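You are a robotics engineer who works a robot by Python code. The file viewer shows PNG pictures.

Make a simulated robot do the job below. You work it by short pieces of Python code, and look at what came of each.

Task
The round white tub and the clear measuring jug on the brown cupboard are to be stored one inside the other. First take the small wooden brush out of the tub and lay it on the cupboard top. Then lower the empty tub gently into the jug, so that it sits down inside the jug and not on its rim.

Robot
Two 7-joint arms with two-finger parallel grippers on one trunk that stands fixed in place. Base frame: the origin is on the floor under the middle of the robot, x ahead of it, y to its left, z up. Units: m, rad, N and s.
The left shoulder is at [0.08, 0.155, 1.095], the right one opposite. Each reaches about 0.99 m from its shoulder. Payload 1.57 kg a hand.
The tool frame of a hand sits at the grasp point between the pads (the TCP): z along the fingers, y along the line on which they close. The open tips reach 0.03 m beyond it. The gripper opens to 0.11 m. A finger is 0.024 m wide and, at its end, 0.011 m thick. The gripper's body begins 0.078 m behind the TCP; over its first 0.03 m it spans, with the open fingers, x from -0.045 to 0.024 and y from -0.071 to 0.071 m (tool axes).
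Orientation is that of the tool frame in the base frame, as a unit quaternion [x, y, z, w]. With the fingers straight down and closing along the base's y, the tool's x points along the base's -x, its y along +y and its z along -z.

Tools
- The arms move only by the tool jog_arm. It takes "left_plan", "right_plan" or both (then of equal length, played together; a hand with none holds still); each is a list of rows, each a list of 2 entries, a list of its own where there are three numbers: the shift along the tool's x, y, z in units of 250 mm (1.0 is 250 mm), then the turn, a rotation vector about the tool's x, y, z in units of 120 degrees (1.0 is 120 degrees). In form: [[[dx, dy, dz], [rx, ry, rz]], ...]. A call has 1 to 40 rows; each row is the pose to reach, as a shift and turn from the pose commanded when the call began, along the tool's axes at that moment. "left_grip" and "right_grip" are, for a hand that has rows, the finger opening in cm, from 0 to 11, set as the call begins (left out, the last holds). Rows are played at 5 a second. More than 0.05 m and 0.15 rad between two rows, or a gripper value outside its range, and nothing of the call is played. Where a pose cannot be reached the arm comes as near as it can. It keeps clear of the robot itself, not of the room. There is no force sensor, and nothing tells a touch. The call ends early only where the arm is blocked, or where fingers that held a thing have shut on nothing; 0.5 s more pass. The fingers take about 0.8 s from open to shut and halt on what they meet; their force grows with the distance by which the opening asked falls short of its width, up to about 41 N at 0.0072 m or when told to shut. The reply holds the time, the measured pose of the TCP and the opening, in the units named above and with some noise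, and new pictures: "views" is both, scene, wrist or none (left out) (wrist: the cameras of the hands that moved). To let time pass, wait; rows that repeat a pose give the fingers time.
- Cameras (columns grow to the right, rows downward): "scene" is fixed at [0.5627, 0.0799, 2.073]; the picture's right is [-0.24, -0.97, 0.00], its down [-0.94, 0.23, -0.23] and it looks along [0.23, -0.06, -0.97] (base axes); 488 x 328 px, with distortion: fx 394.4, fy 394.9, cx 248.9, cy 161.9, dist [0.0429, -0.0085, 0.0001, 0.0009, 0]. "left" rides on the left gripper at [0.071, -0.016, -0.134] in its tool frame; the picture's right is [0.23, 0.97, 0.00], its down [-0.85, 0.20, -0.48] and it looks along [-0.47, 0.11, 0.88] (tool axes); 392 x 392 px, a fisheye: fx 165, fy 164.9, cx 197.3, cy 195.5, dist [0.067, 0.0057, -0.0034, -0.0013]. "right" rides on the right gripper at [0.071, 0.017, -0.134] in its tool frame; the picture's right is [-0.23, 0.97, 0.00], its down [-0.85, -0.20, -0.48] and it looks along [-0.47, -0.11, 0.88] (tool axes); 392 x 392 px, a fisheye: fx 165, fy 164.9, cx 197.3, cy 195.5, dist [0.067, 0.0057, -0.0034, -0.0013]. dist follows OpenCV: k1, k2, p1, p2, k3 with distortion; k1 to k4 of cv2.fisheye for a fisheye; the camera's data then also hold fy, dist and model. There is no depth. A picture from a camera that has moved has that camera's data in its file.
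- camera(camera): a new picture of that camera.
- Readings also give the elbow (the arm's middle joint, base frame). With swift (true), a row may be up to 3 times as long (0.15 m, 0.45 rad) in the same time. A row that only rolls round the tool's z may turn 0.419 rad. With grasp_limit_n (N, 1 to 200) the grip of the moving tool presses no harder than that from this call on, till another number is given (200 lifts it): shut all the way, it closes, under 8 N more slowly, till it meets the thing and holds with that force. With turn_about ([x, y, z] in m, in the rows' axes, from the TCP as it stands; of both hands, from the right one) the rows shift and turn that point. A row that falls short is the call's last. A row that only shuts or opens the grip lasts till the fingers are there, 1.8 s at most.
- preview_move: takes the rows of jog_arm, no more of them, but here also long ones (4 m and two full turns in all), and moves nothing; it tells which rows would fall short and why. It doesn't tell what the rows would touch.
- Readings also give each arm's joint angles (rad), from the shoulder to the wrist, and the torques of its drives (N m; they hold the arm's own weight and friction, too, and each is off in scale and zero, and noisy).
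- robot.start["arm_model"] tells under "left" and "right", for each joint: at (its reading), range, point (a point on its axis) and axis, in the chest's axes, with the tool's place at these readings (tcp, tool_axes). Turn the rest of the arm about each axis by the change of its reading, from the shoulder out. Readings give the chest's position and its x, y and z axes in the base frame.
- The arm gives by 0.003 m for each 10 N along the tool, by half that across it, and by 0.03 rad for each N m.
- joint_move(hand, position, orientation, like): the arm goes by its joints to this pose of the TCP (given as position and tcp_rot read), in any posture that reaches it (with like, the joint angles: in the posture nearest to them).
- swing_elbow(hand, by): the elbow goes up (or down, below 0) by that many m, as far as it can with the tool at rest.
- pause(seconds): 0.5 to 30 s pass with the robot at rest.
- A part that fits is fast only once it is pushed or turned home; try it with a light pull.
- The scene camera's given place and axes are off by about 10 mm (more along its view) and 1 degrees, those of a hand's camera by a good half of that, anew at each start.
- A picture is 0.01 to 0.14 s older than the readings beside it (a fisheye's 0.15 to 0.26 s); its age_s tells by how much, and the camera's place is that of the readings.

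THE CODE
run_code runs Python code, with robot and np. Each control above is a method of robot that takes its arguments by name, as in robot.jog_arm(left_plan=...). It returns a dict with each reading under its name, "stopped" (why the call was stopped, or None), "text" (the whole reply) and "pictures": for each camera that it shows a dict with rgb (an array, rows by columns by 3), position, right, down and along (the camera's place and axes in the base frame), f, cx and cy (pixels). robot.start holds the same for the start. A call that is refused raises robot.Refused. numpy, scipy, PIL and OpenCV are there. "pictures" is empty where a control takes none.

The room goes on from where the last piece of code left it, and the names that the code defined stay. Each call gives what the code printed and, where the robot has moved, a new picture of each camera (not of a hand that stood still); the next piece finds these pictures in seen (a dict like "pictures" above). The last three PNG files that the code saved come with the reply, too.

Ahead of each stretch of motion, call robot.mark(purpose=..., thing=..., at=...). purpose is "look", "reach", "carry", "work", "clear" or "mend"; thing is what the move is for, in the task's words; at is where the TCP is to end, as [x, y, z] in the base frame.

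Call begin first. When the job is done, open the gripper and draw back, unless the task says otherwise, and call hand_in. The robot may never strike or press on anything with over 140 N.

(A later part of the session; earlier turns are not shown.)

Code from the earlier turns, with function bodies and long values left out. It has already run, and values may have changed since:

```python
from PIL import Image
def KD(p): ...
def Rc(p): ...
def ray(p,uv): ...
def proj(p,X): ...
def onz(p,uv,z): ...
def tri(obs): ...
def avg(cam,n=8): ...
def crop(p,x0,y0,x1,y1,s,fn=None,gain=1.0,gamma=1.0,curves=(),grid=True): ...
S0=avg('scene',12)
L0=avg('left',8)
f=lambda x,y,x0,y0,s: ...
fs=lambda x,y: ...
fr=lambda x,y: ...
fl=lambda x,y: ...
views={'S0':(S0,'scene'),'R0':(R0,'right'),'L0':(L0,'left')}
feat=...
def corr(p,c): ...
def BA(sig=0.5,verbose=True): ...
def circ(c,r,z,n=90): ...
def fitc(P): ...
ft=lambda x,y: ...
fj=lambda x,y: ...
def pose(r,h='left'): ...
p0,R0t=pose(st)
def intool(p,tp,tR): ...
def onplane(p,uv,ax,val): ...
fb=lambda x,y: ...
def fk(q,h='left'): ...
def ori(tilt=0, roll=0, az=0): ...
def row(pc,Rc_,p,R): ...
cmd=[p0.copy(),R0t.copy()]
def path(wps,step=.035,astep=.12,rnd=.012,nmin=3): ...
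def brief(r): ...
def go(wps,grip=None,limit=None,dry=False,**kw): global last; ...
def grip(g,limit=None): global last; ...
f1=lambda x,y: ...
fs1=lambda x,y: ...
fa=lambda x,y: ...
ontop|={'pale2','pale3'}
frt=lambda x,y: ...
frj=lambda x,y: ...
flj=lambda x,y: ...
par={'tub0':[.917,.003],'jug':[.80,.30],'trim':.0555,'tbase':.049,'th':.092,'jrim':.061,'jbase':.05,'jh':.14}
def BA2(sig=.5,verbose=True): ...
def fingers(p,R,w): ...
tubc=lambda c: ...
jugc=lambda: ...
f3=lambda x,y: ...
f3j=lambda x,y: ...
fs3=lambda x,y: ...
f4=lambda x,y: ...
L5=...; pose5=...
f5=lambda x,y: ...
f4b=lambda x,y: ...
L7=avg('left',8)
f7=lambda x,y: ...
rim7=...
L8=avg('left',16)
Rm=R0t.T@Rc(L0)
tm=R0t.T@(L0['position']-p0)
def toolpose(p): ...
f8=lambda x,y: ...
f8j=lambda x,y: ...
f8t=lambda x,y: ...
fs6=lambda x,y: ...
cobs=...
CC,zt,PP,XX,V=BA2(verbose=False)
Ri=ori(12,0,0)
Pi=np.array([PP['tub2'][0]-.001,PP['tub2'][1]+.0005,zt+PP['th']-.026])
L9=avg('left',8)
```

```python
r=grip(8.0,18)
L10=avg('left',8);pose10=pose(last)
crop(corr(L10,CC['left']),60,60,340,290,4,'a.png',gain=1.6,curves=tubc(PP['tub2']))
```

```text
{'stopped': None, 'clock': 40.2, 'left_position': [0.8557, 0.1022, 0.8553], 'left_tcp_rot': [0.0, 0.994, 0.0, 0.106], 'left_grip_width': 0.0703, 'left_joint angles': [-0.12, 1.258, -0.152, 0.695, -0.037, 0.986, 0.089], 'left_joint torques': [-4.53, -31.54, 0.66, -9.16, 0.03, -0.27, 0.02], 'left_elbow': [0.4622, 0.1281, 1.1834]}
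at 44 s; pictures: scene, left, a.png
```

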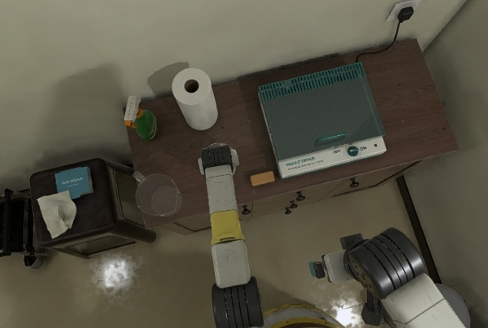

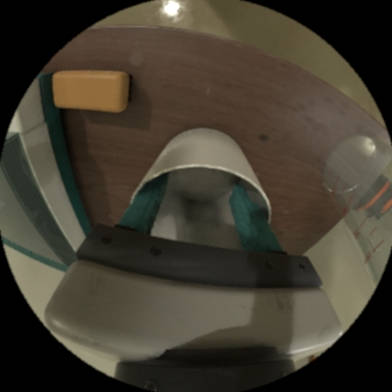

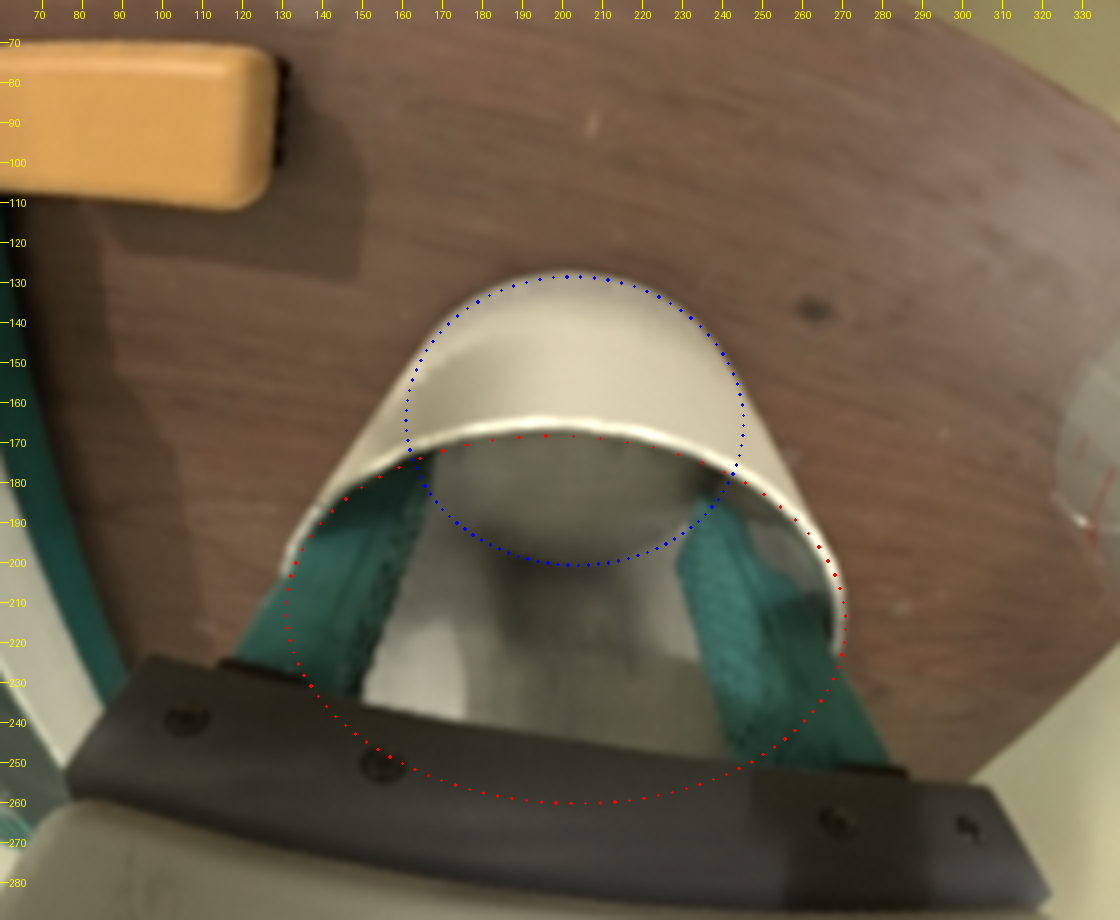

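```python
robot.mark(purpose='carry',thing='round white tub',at=[.788,.297,.91])
r=go([(Pi+[-.006,.004,.03],Ri)],step=.01)
La=avg('left',2);Lb=avg('left',2)
a=crop(L10,110,110,290,250,5,gain=1.6);b=crop(Lb,110,110,290,250,5,gain=1.6)
im=Image.new('RGB',(900,1400));im.paste(a,(0,0));im.paste(b,(0,700));im.save('a.png')
def edge(p):
    g=p['rgb'].mean(2);o=[]
    for u in(175,200,225):
        col=g[150:185,u-3:u+4].mean(1);k=np.argmax(col);w=np.clip(col[k-2:k+3]-col[k-2:k+3].min(),0,None);o.append(150+k+(w*np.arange(-2,3)).sum()/w.sum())
    col=np.diff(g[115:145,198:208].mean(1));k=np.argmax(col);w=np.clip(col[k-2:k+3],0,None);o.append(115.5+k+(w*np.arange(-2,3)).sum()/w.sum())
    return np.round(o,2)
for p in(L9,L10,La,Lb):print(edge(p))
```

```text
{'stopped': None, 'clock': 46.2, 'left_position': [0.8503, 0.1071, 0.8855], 'left_tcp_rot': [0.0, 0.994, 0.0, 0.106], 'left_grip_width': 0.0703, 'left_joint angles': [-0.127, 1.19, -0.154, 0.75, -0.038, 0.998, 0.086], 'left_joint torques': [-4.09, -30.47, 0.64, -9.51, 0.04, -0.17, 0.02], 'left_elbow': [0.4545, 0.1302, 1.208]}
[166.67 163.59 166.84 127.47]
[166.79 164.54 168.48 127.76]
[166.6  164.54 167.86 127.65]
[166.59 164.52 167.83 127.67]
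at 48 s; pictures: scene, left, a.png
```

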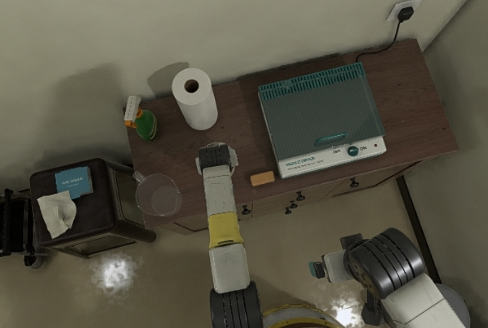

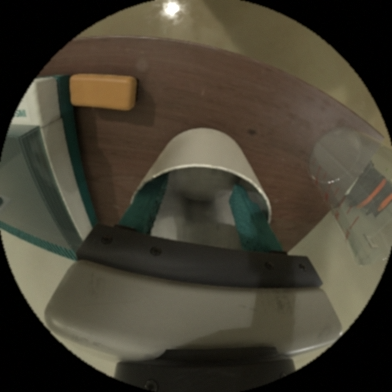

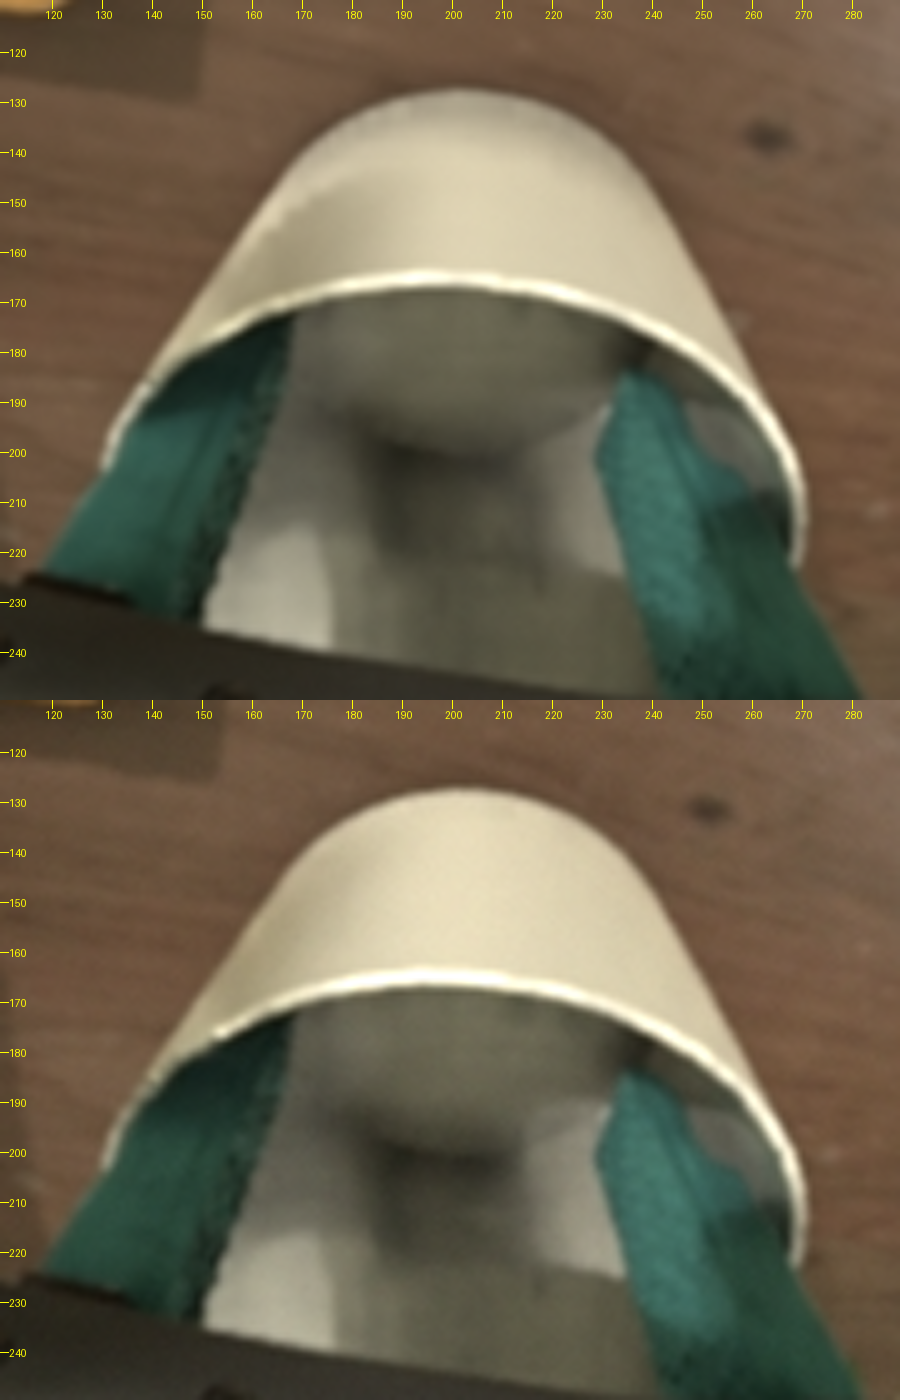

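```python
Pj=np.array([.7883,.2971,1.018])
r=go([((.832,.122,1.03),Ri),((.7883,.285,1.03),Ri),(Pj,Ri)],step=.018,rnd=.015)
L11=avg('left',3);pose11=pose(last);print(edge(L11))
def held(p):
    d=np.array(p)-pose10[0];c=PP['tub2']+d[:2]
    return [(circ(c,PP['trim'],zt+PP['th']+d[2]),'yellow'),(circ(c,PP['tbase'],zt+d[2]),'cyan')]
R11=avg('right',1);S11=avg('scene',1)
crop(corr(L11,CC['left']),110,70,300,250,6,'a.png',gain=1.6,curves=jugc()+held(pose11[0]))
crop(corr(R11,CC['right']),270,155,370,255,9,'b.png',gain=2,curves=jugc()+held(pose11[0]))
crop(corr(S11,CC['scene']),105,150,205,240,9,'c.png',gain=1.6,curves=jugc()+held(pose11[0]))
```

```text
{'stopped': None, 'clock': 55.6, 'left_position': [0.7869, 0.2972, 1.0182], 'left_tcp_rot': [0.0, 0.994, 0.0, 0.106], 'left_grip_width': 0.0703, 'left_joint angles': [0.113, 0.834, -0.129, 1.0, -0.021, 1.068, -0.197], 'left_joint torques': [-3.46, -27.77, 0.78, -9.36, 0.12, -0.32, 0.04], 'left_elbow': [0.3966, 0.2334, 1.3223]}
[166.43 164.06 167.57 127.86]
at 58 s; pictures: scene, left, a.png, b.png, c.png
```

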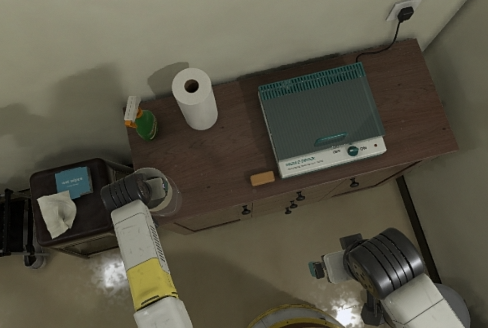

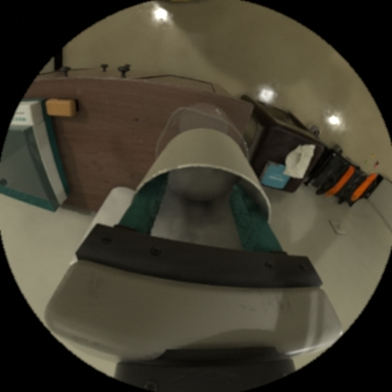

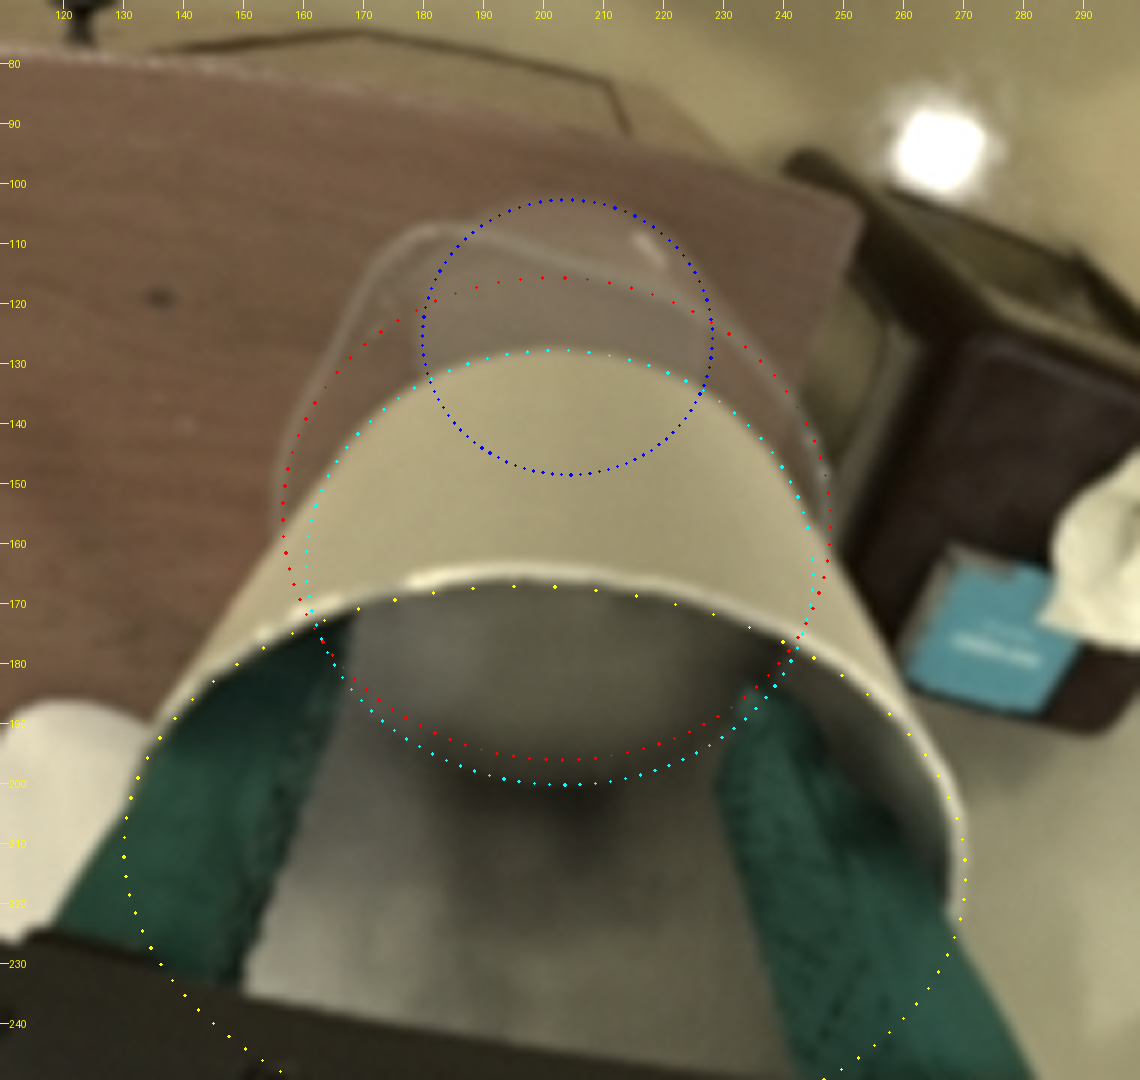

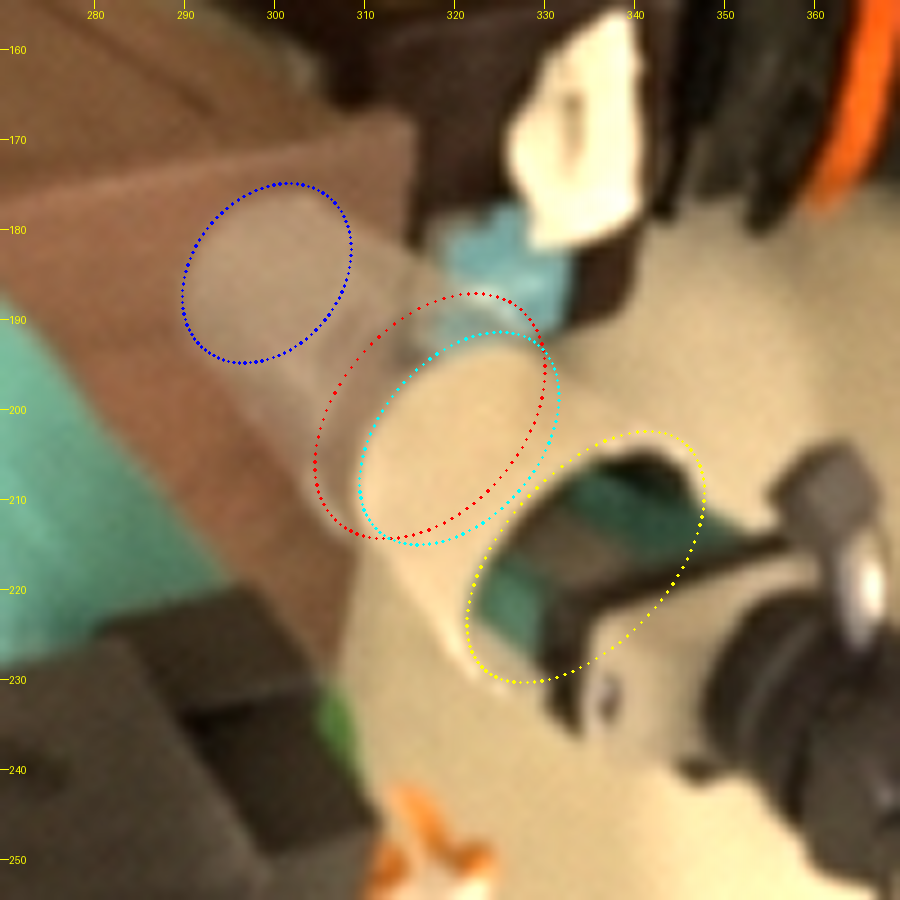

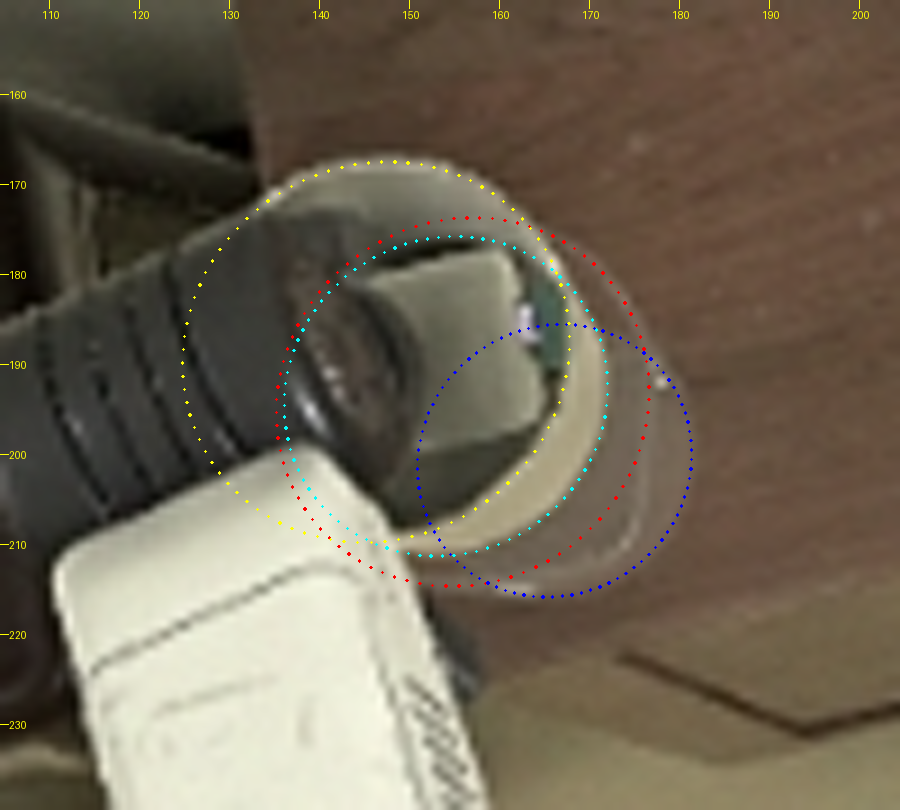

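```python
Pj=np.array([.7888,.2958,.928])
r=go([((.7888,.2958,1.0),Ri),(Pj,Ri)],step=.009)
L12=avg('left',2);pose12=pose(last);print(edge(L12))
R12=avg('right',1);S12=avg('scene',1)
crop(corr(L12,CC['left']),110,70,300,250,6,'a.png',gain=1.6,curves=jugc())
crop(corr(R12,CC['right']),270,155,370,255,9,'b.png',gain=2,curves=jugc())
crop(corr(S12,CC['scene']),105,150,205,240,9,'c.png',gain=1.6,curves=jugc())
def sil(p,uv):
    d=ray(p,uv);o=p['position'];t=(PP['jug']-o[:2])@d[:2]/(d[:2]@d[:2]);X=o+t*d
    return round(float(np.linalg.norm(X[:2]-PP['jug'])),4),round(float(X[2]-zt),3)
for nm,pts in[('Lout',[(157,400),(163,560),(165,700),(163,900)]),('Lin',[(190,560),(192,740),(187,900)]),('Rout',[(700,310),(748,400),(812,540),(862,660),(905,770),(942,880),(975,1030)])]:
    print(nm,[sil(V['L3'],f3j(*p)) for p in pts])
```

```text
{'stopped': None, 'clock': 63.4, 'left_position': [0.7883, 0.2958, 0.9263], 'left_tcp_rot': [0.0, 0.994, 0.0, 0.106], 'left_grip_width': 0.0704, 'left_joint angles': [0.131, 0.918, -0.122, 1.098, -0.019, 0.883, -0.201], 'left_joint torques': [-3.67, -28.27, 1.14, -9.19, 0.14, -0.23, 0.03], 'left_elbow': [0.4109, 0.2369, 1.2909]}
[166.45 164.03 167.61 127.35]
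Lout [(0.0527, 0.008), (0.054, 0.043), (0.055, 0.071), (0.056, 0.105)]
Lin [(0.0492, 0.043), (0.0508, 0.078), (0.0523, 0.105)]
Rout [(0.0499, 0.017), (0.052, 0.037), (0.0543, 0.064), (0.0562, 0.085), (0.0581, 0.102), (0.0597, 0.118), (0.0605, 0.138)]
at 66 s; pictures: scene, left, a.png, b.png, c.png
```

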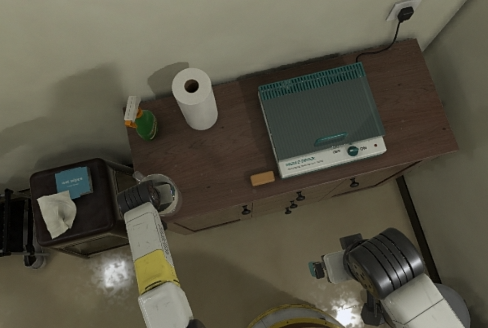

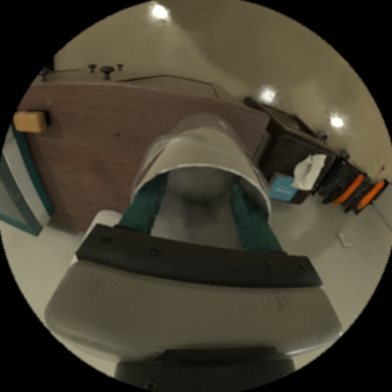

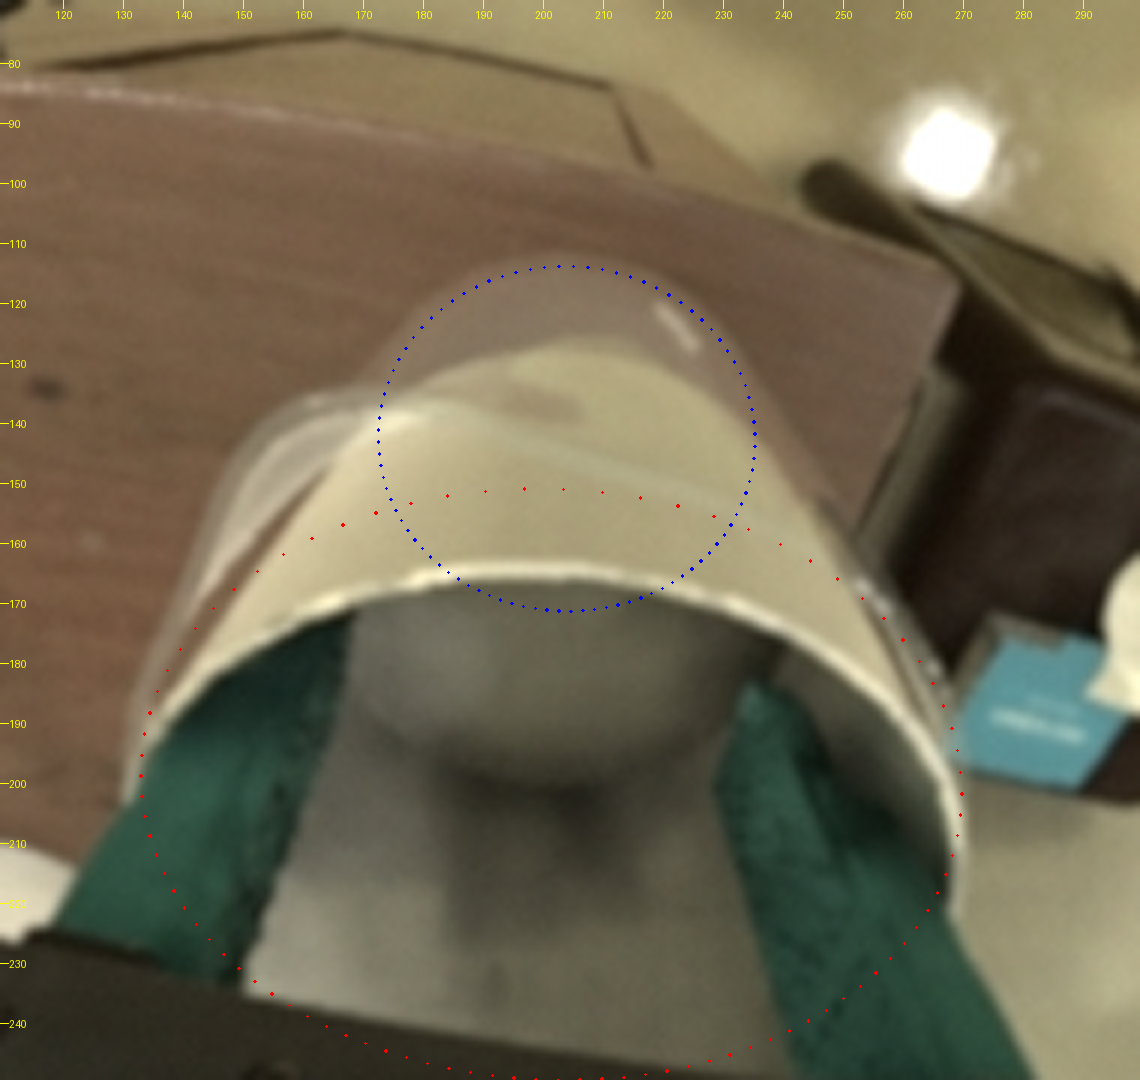

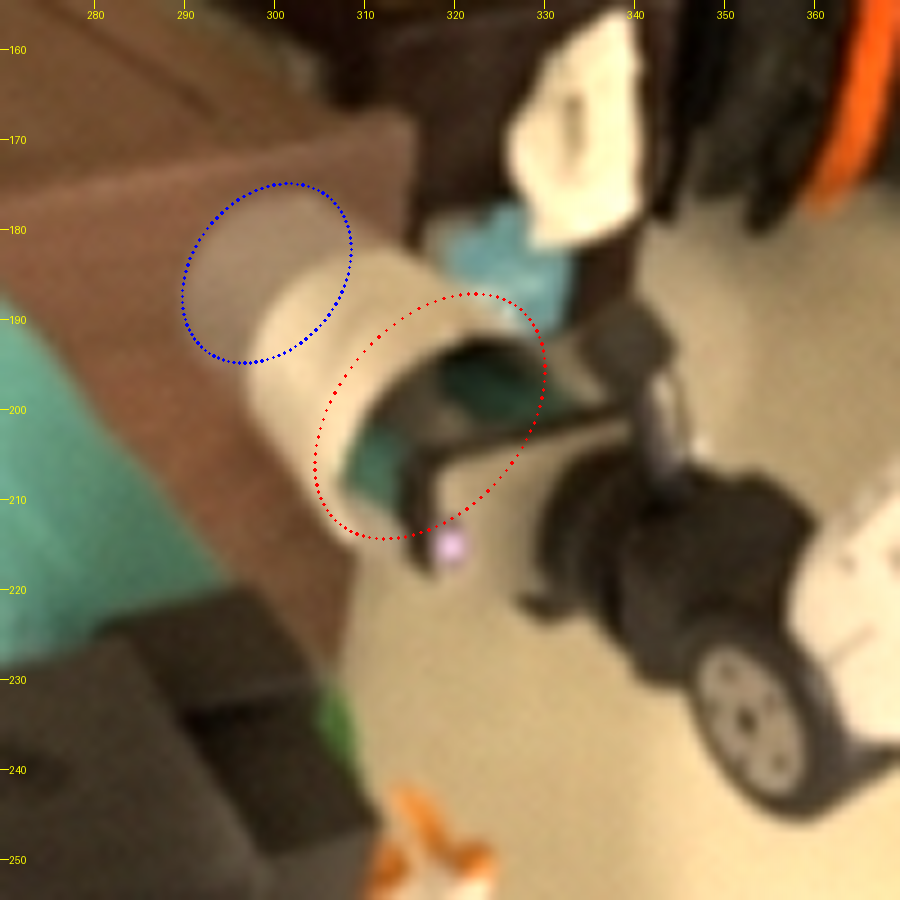

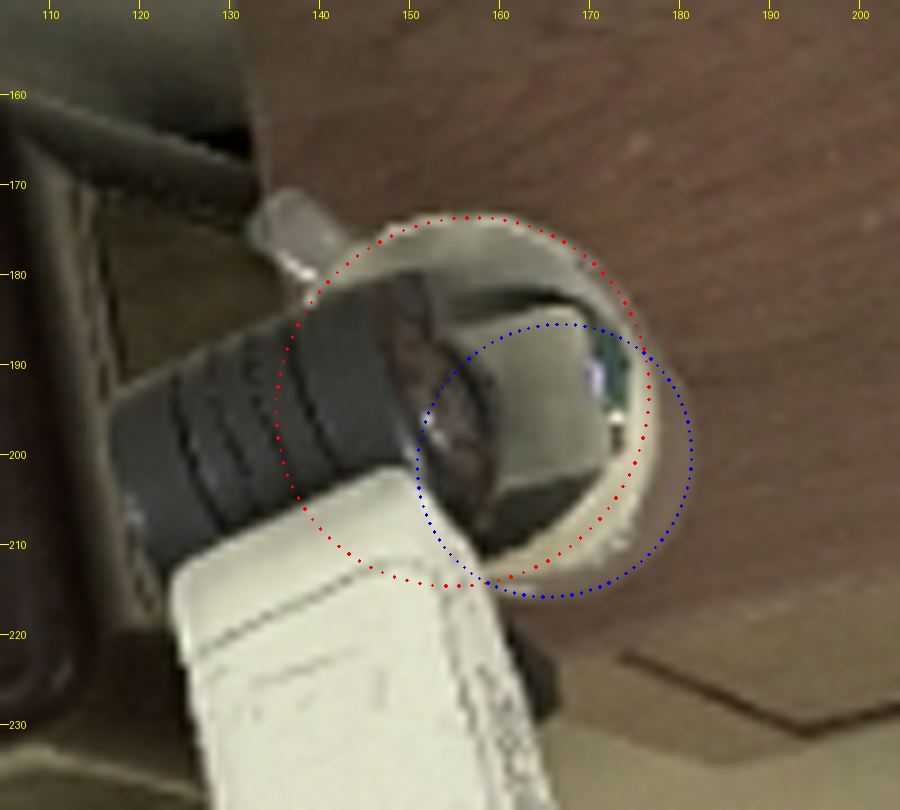

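```python
t0=np.array(last['left_joint torques']);e0=edge(L12);z0=last['left_position'][2]-cmd[0][2]
def down(dz):
    global last
    rows=[row(cmd[0],cmd[1],cmd[0]-[0,0,dz*k],cmd[1]) for k in(.5,1)]
    r=robot.jog_arm(left_plan=rows,views='wrist');last=r
    if r['stopped']: print(r['stopped']);cmd[:]=pose(r)
    else: cmd[0]=cmd[0]-[0,0,dz]
    dt=np.array(r['left_joint torques'])-t0;de=edge(r['pictures']['left'])-e0;lag=r['left_position'][2]-cmd[0][2]-z0
    print(round(cmd[0][2],4),r['left_position'],r['left_tcp_rot'],r['left_grip_width'],'lag',round(lag,4),np.round(dt,2),de)
    return bool(r['stopped']) or dt[1]>2.5 or dt[3]>1.5 or lag>.003 or np.median(de[:3])>1.5
for i in range(6):
    if down(.006):break
```

```text
Traceback (most recent call last):
  File "code33", line 13, in <module>
    if down(.006):break
       ~~~~^^^^^^
  File "code33", line 9, in down
    dt=np.array(r['left_joint torques'])-t0;de=edge(r['pictures']['left'])-e0;lag=r['left_position'][2]-cmd[0][2]-z0
                                               ~~~~^^^^^^^^^^^^^^^^^^^^^^^
  File "code30", line 10, in edge
    col=g[150:185,u-3:u+4].mean(1);k=np.argmax(col);w=np.clip(col[k-2:k+3]-col[k-2:k+3].min(),0,None);o.append(150+k+(w*np.arange(-2,3)).sum()/w.sum())
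                                                                           ~~~~~~~~~~~~~~~~^^
ValueError: zero-size array to reduction operation minimum which has no identity
at 69 s; pictures: scene, left
```

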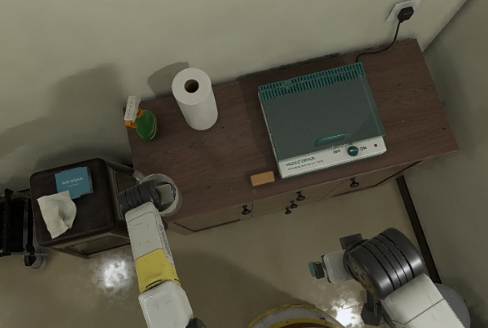

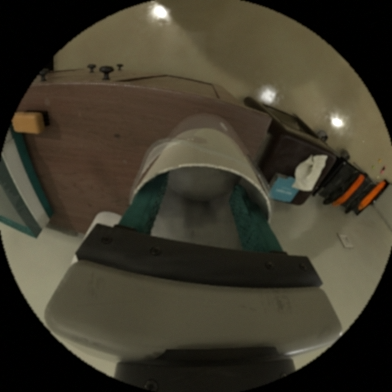

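```python
def edge(p):
    g=p['rgb'].mean(2);o=[]
    for u in(175,200,225):
        col=-np.diff(g[155:190,u-3:u+4].mean(1));k=2+np.argmax(col[2:-2]);w=np.clip(col[k-2:k+3],0,None);o.append(155.5+k+(w*np.arange(-2,3)).sum()/w.sum())
    return np.round(o,2)
e0=edge(L12)
def touched(r):
    dt=np.array(r['left_joint torques'])-t0;de=edge(r['pictures']['left'])-e0;lag=r['left_position'][2]-cmd[0][2]-z0
    print(round(cmd[0][2],4),r['left_position'],r['left_tcp_rot'],r['left_grip_width'],'lag',round(lag,4),np.round(dt,2),de)
    return bool(r['stopped']) or dt[1]>2.5 or dt[3]>1.5 or lag>.003 or np.median(de)>1.5
if not touched(last):
    for i in range(5):
        if down(.006):break
crop(corr(last['pictures']['left'],CC['left']),110,70,300,250,6,'a.png',gain=1.6,curves=jugc())
```

```text
0.922 [0.7897, 0.2956, 0.9231] [0.0, 0.994, 0.0, 0.106] 0.0704 lag 0.0028 [-0.82  0.17  0.02 -0.18  0.02 -0.05  0.05] [ 0.06 -0.13 -0.12]
0.916 [0.7906, 0.295, 0.9154] [0.0, 0.994, 0.0, 0.106] 0.0704 lag 0.0011 [-0.86 -0.43  0.13  0.79  0.05 -0.08  0.02] [-0.23 -0.29 -0.22]
0.91 [0.79, 0.2952, 0.913] [0.0, 0.994, -0.001, 0.107] 0.0704 lag 0.0047 [-0.29  5.41  0.82  2.62  0.2   0.25  0.01] [-0.36 -0.26 -0.16]
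at 74 s; pictures: scene, left, a.png
```

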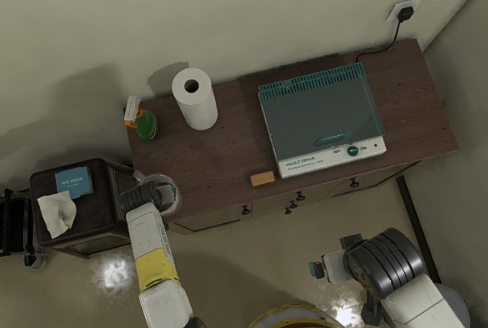

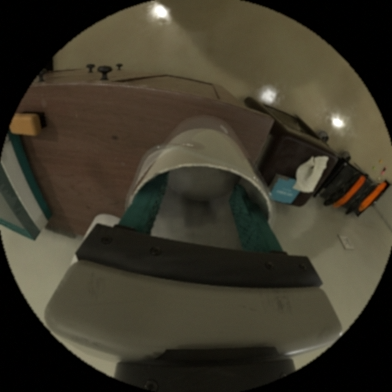

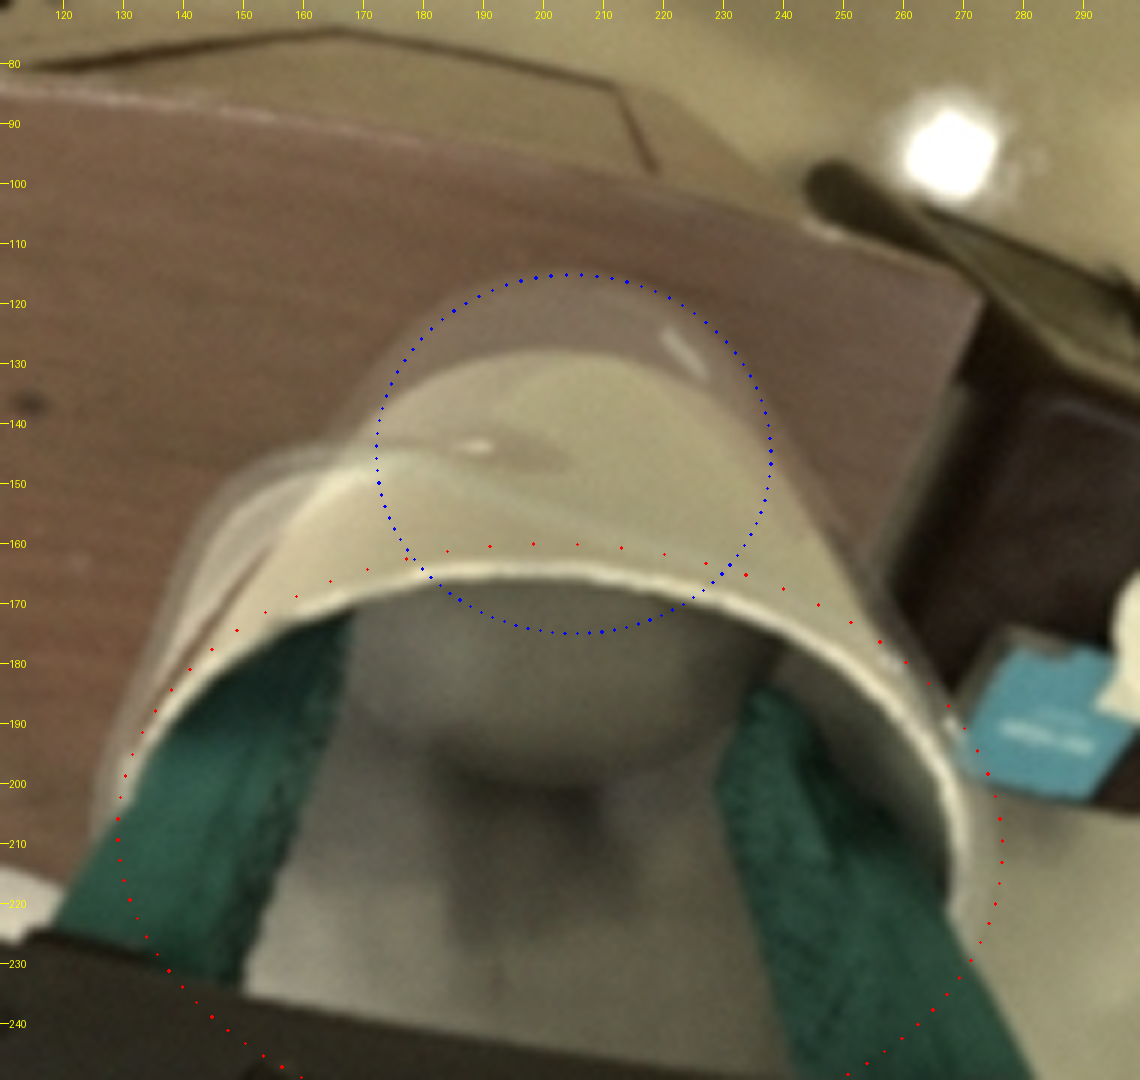

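```python
robot.mark(purpose='clear',thing='round white tub',at=[.62,.30,1.10])
r=grip(4.5)
L13=avg('left',3);pose13=pose(last);print(edge(L13)-e0)
crop(corr(L13,CC['left']),110,70,300,250,6,'a.png',gain=1.6,curves=jugc())
```

```text
{'stopped': None, 'clock': 76.1, 'left_position': [0.7893, 0.2965, 0.9082], 'left_tcp_rot': [-0.001, 0.994, -0.002, 0.106], 'left_grip_width': 0.0452, 'left_joint angles': [0.138, 0.942, -0.119, 1.101, -0.014, 0.859, -0.204], 'left_joint torques': [-3.76, -28.09, 1.27, -8.9, 0.12, -0.16, 0.02], 'left_elbow': [0.4125, 0.2388, 1.285]}
[3.45 3.48 3.52]
at 76 s; pictures: scene, left, a.png
```

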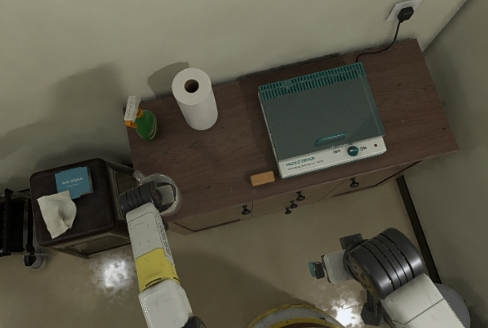

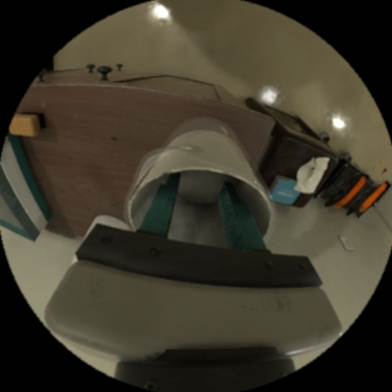

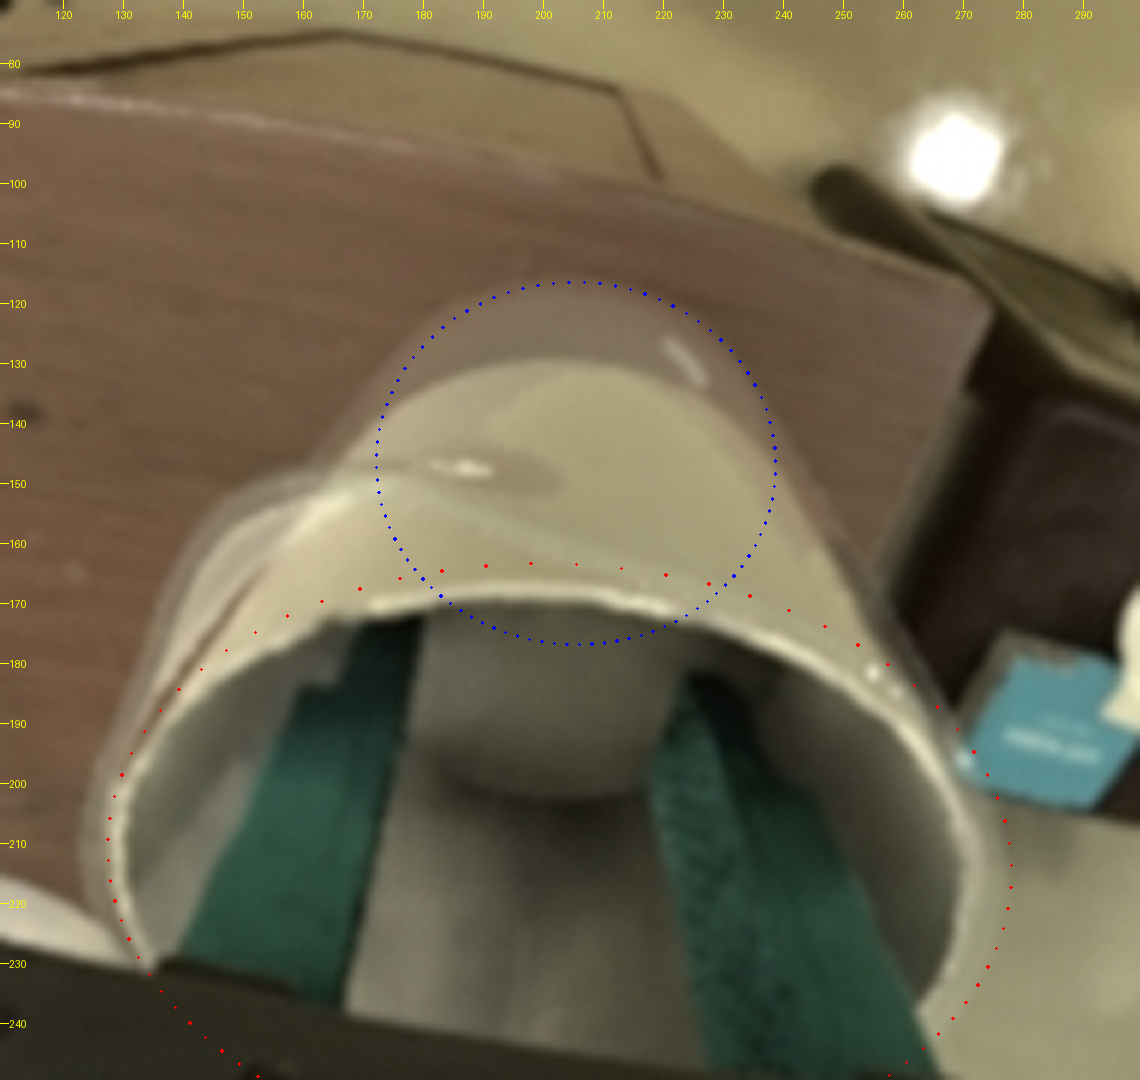

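```python
r=go([((.783,.2958,1.015),Ri)],step=.018)
if r and not r['stopped']:
    r=go([((.62,.30,1.10),Ri)],grip=11,step=.03)
S14=avg('scene',8);L14=avg('left',6);R14=avg('right',6)
crop(corr(S14,CC['scene']),110,60,310,235,7,'a.png',gain=1.5,curves=jugc())
crop(R14,270,155,370,245,10,'b.png',gain=2)
d=dict(S14);d['rgb']=np.abs(S14['rgb']-S0['rgb'])*4;crop(d,0,0,488,328,2,'c.png')
```

```text
{'stopped': None, 'clock': 78.2, 'left_position': [0.7819, 0.296, 1.0142], 'left_tcp_rot': [-0.001, 0.994, -0.002, 0.106], 'left_grip_width': 0.0452, 'left_joint angles': [0.115, 0.819, -0.122, 1.037, -0.023, 1.049, -0.194], 'left_joint torques': [-3.89, -27.37, 1.05, -9.31, 0.11, -0.17, 0.12], 'left_elbow': [0.3886, 0.2303, 1.3247]}
{'stopped': None, 'clock': 80.2, 'left_position': [0.6194, 0.2982, 1.0976], 'left_tcp_rot': [-0.001, 0.994, 0.001, 0.107], 'left_grip_width': 0.1096, 'left_joint angles': [0.091, 0.319, -0.152, 1.651, -0.073, 0.927, -0.208], 'left_joint torques': [-2.22, -17.65, 1.63, -9.16, 0.13, -0.16, 0.08], 'left_elbow': [0.2359, 0.2314, 1.446]}
at 80 s; pictures: scene, left, a.png, b.png, c.png
```

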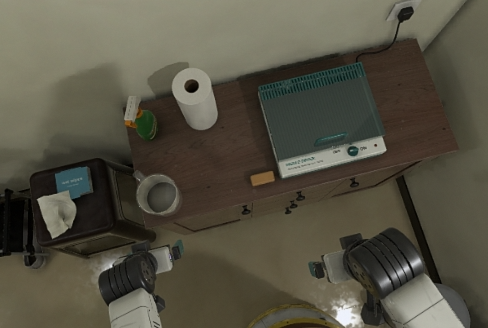

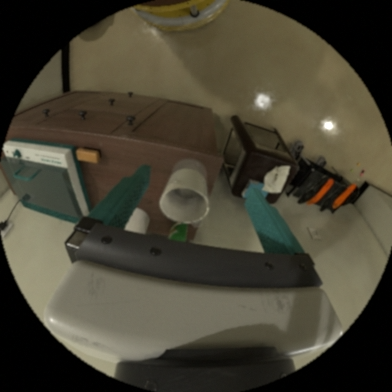

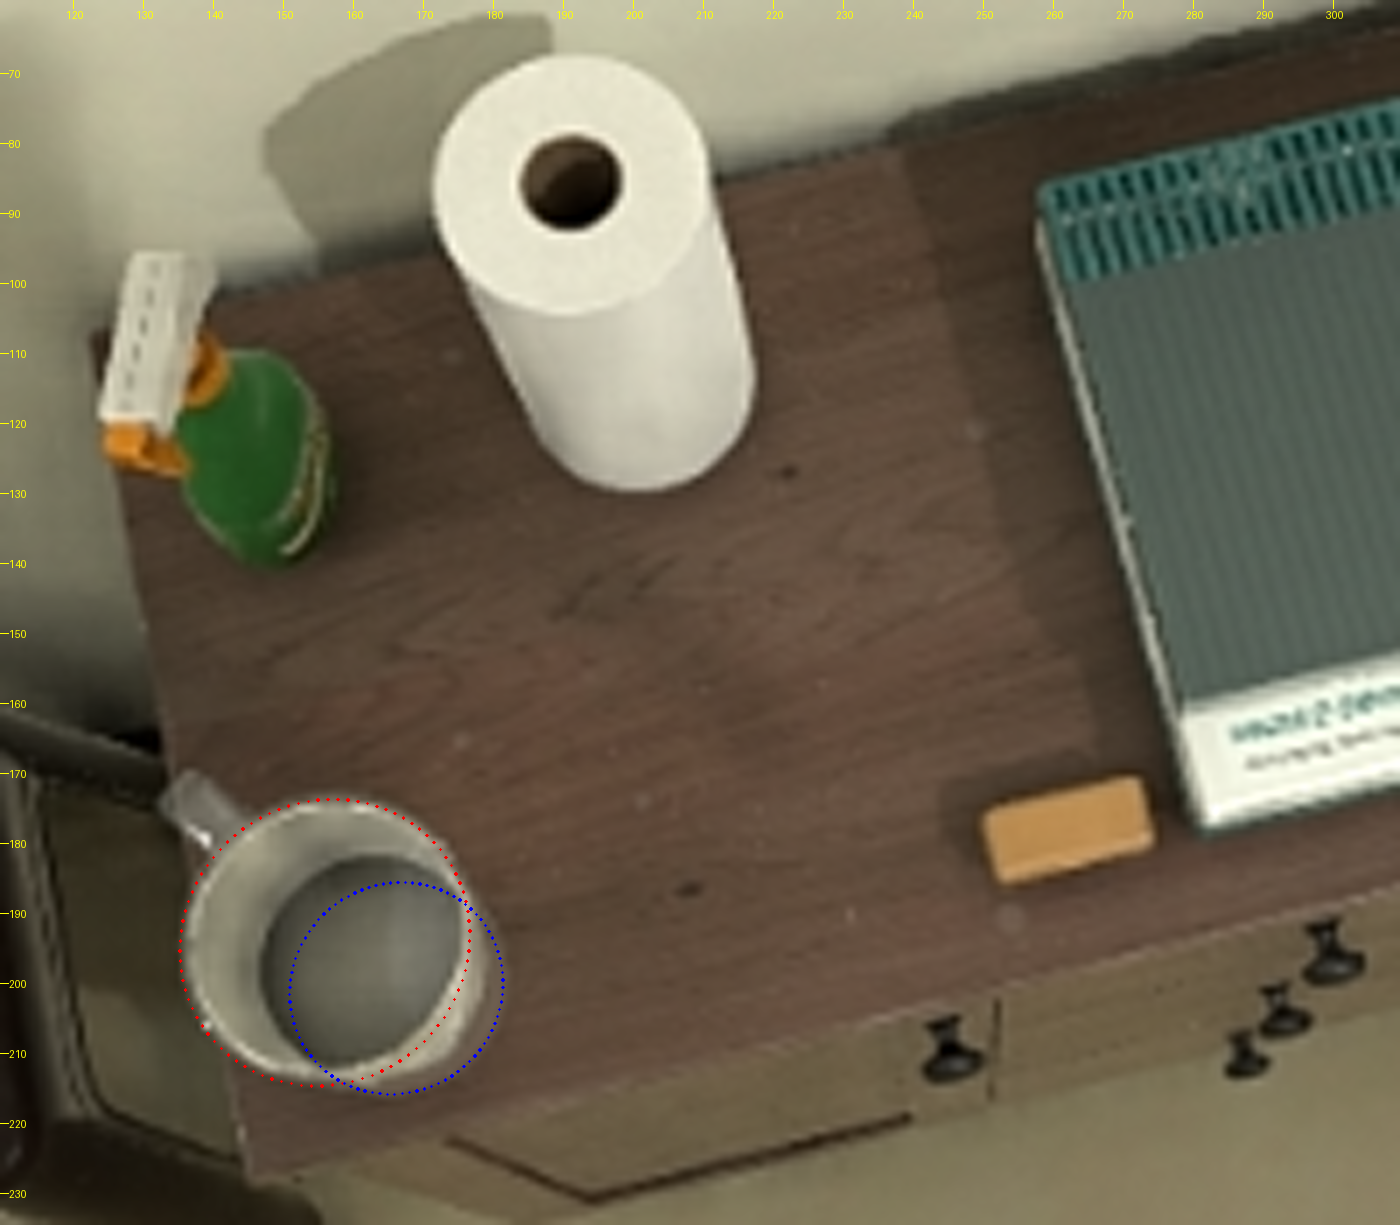

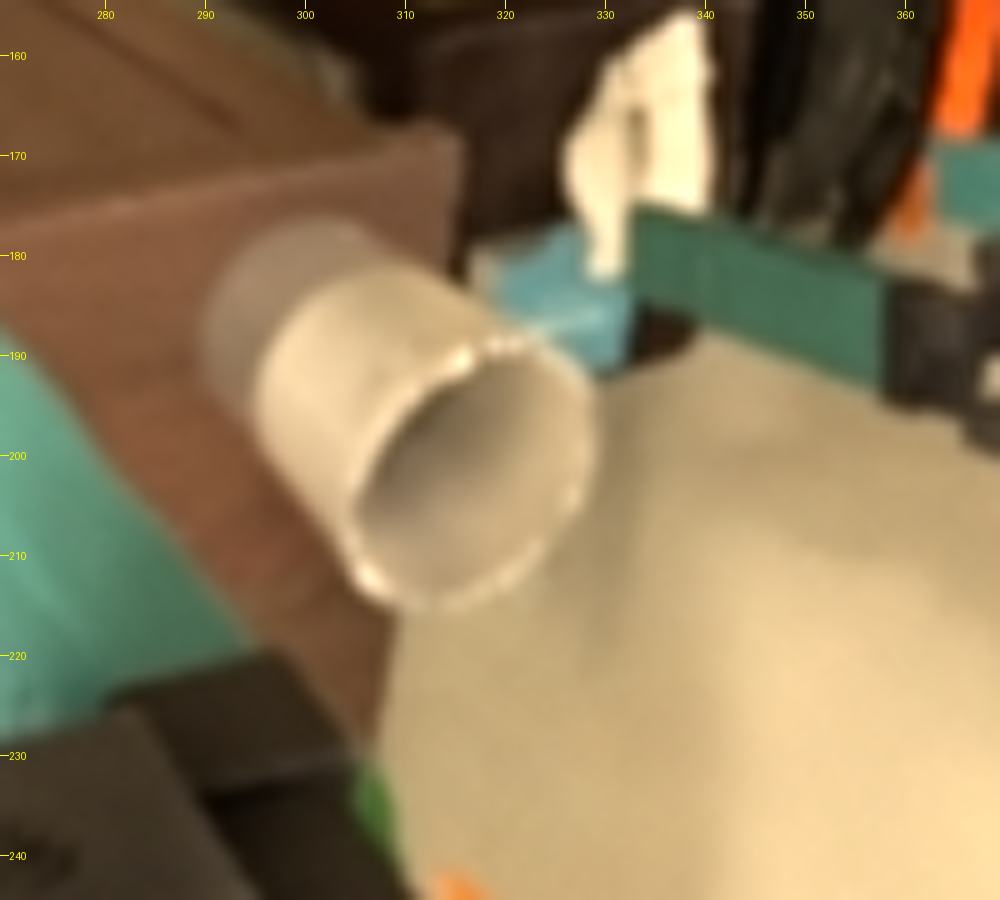

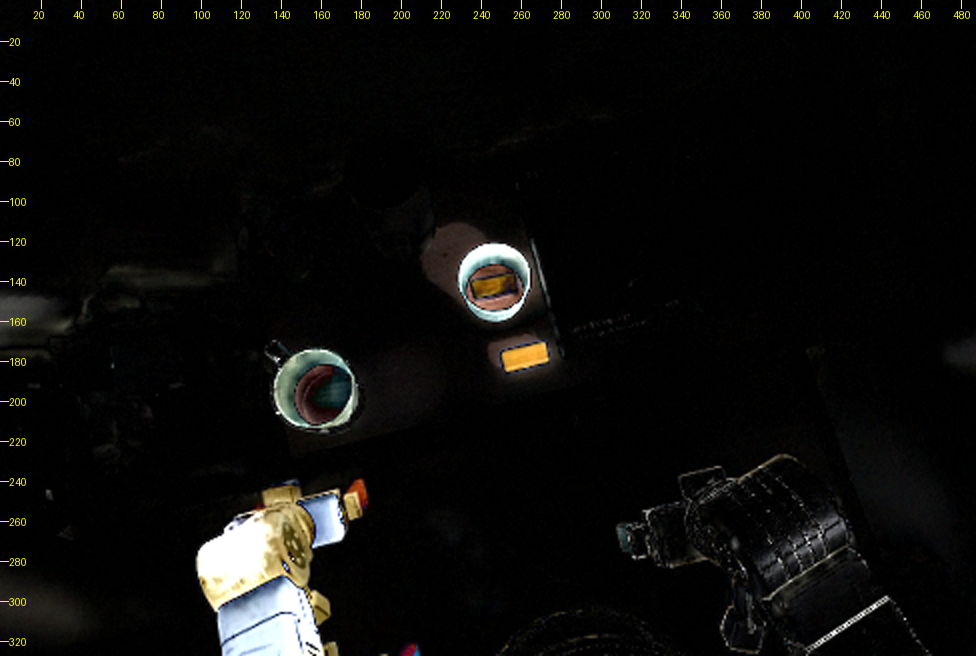

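```python
Lc=corr(L14,CC['left']);c=(.7905,.2955);dz=.913-.8553
a=crop(Lc,145,150,230,235,9,gain=1.7);b=crop(Lc,145,150,230,235,9,gain=1.7,curves=[(circ(c,PP['trim'],zt+PP['th']+dz),'yellow'),(circ(c,PP['tbase'],zt+dz),'cyan'),(circ(c,PP['jrim'],zt+PP['jh']),'red')])
im=Image.new('RGB',(1530,765));im.paste(a,(0,0));im.paste(b,(765,0));im.save('a.png')
print('tub base under the jug rim',PP['jh']-dz,'tub height',PP['th'])
```

```text
tub base under the jug rim 0.0858406128612465 tub height 0.08634485625354096
at 80 s; pictures: a.png
```

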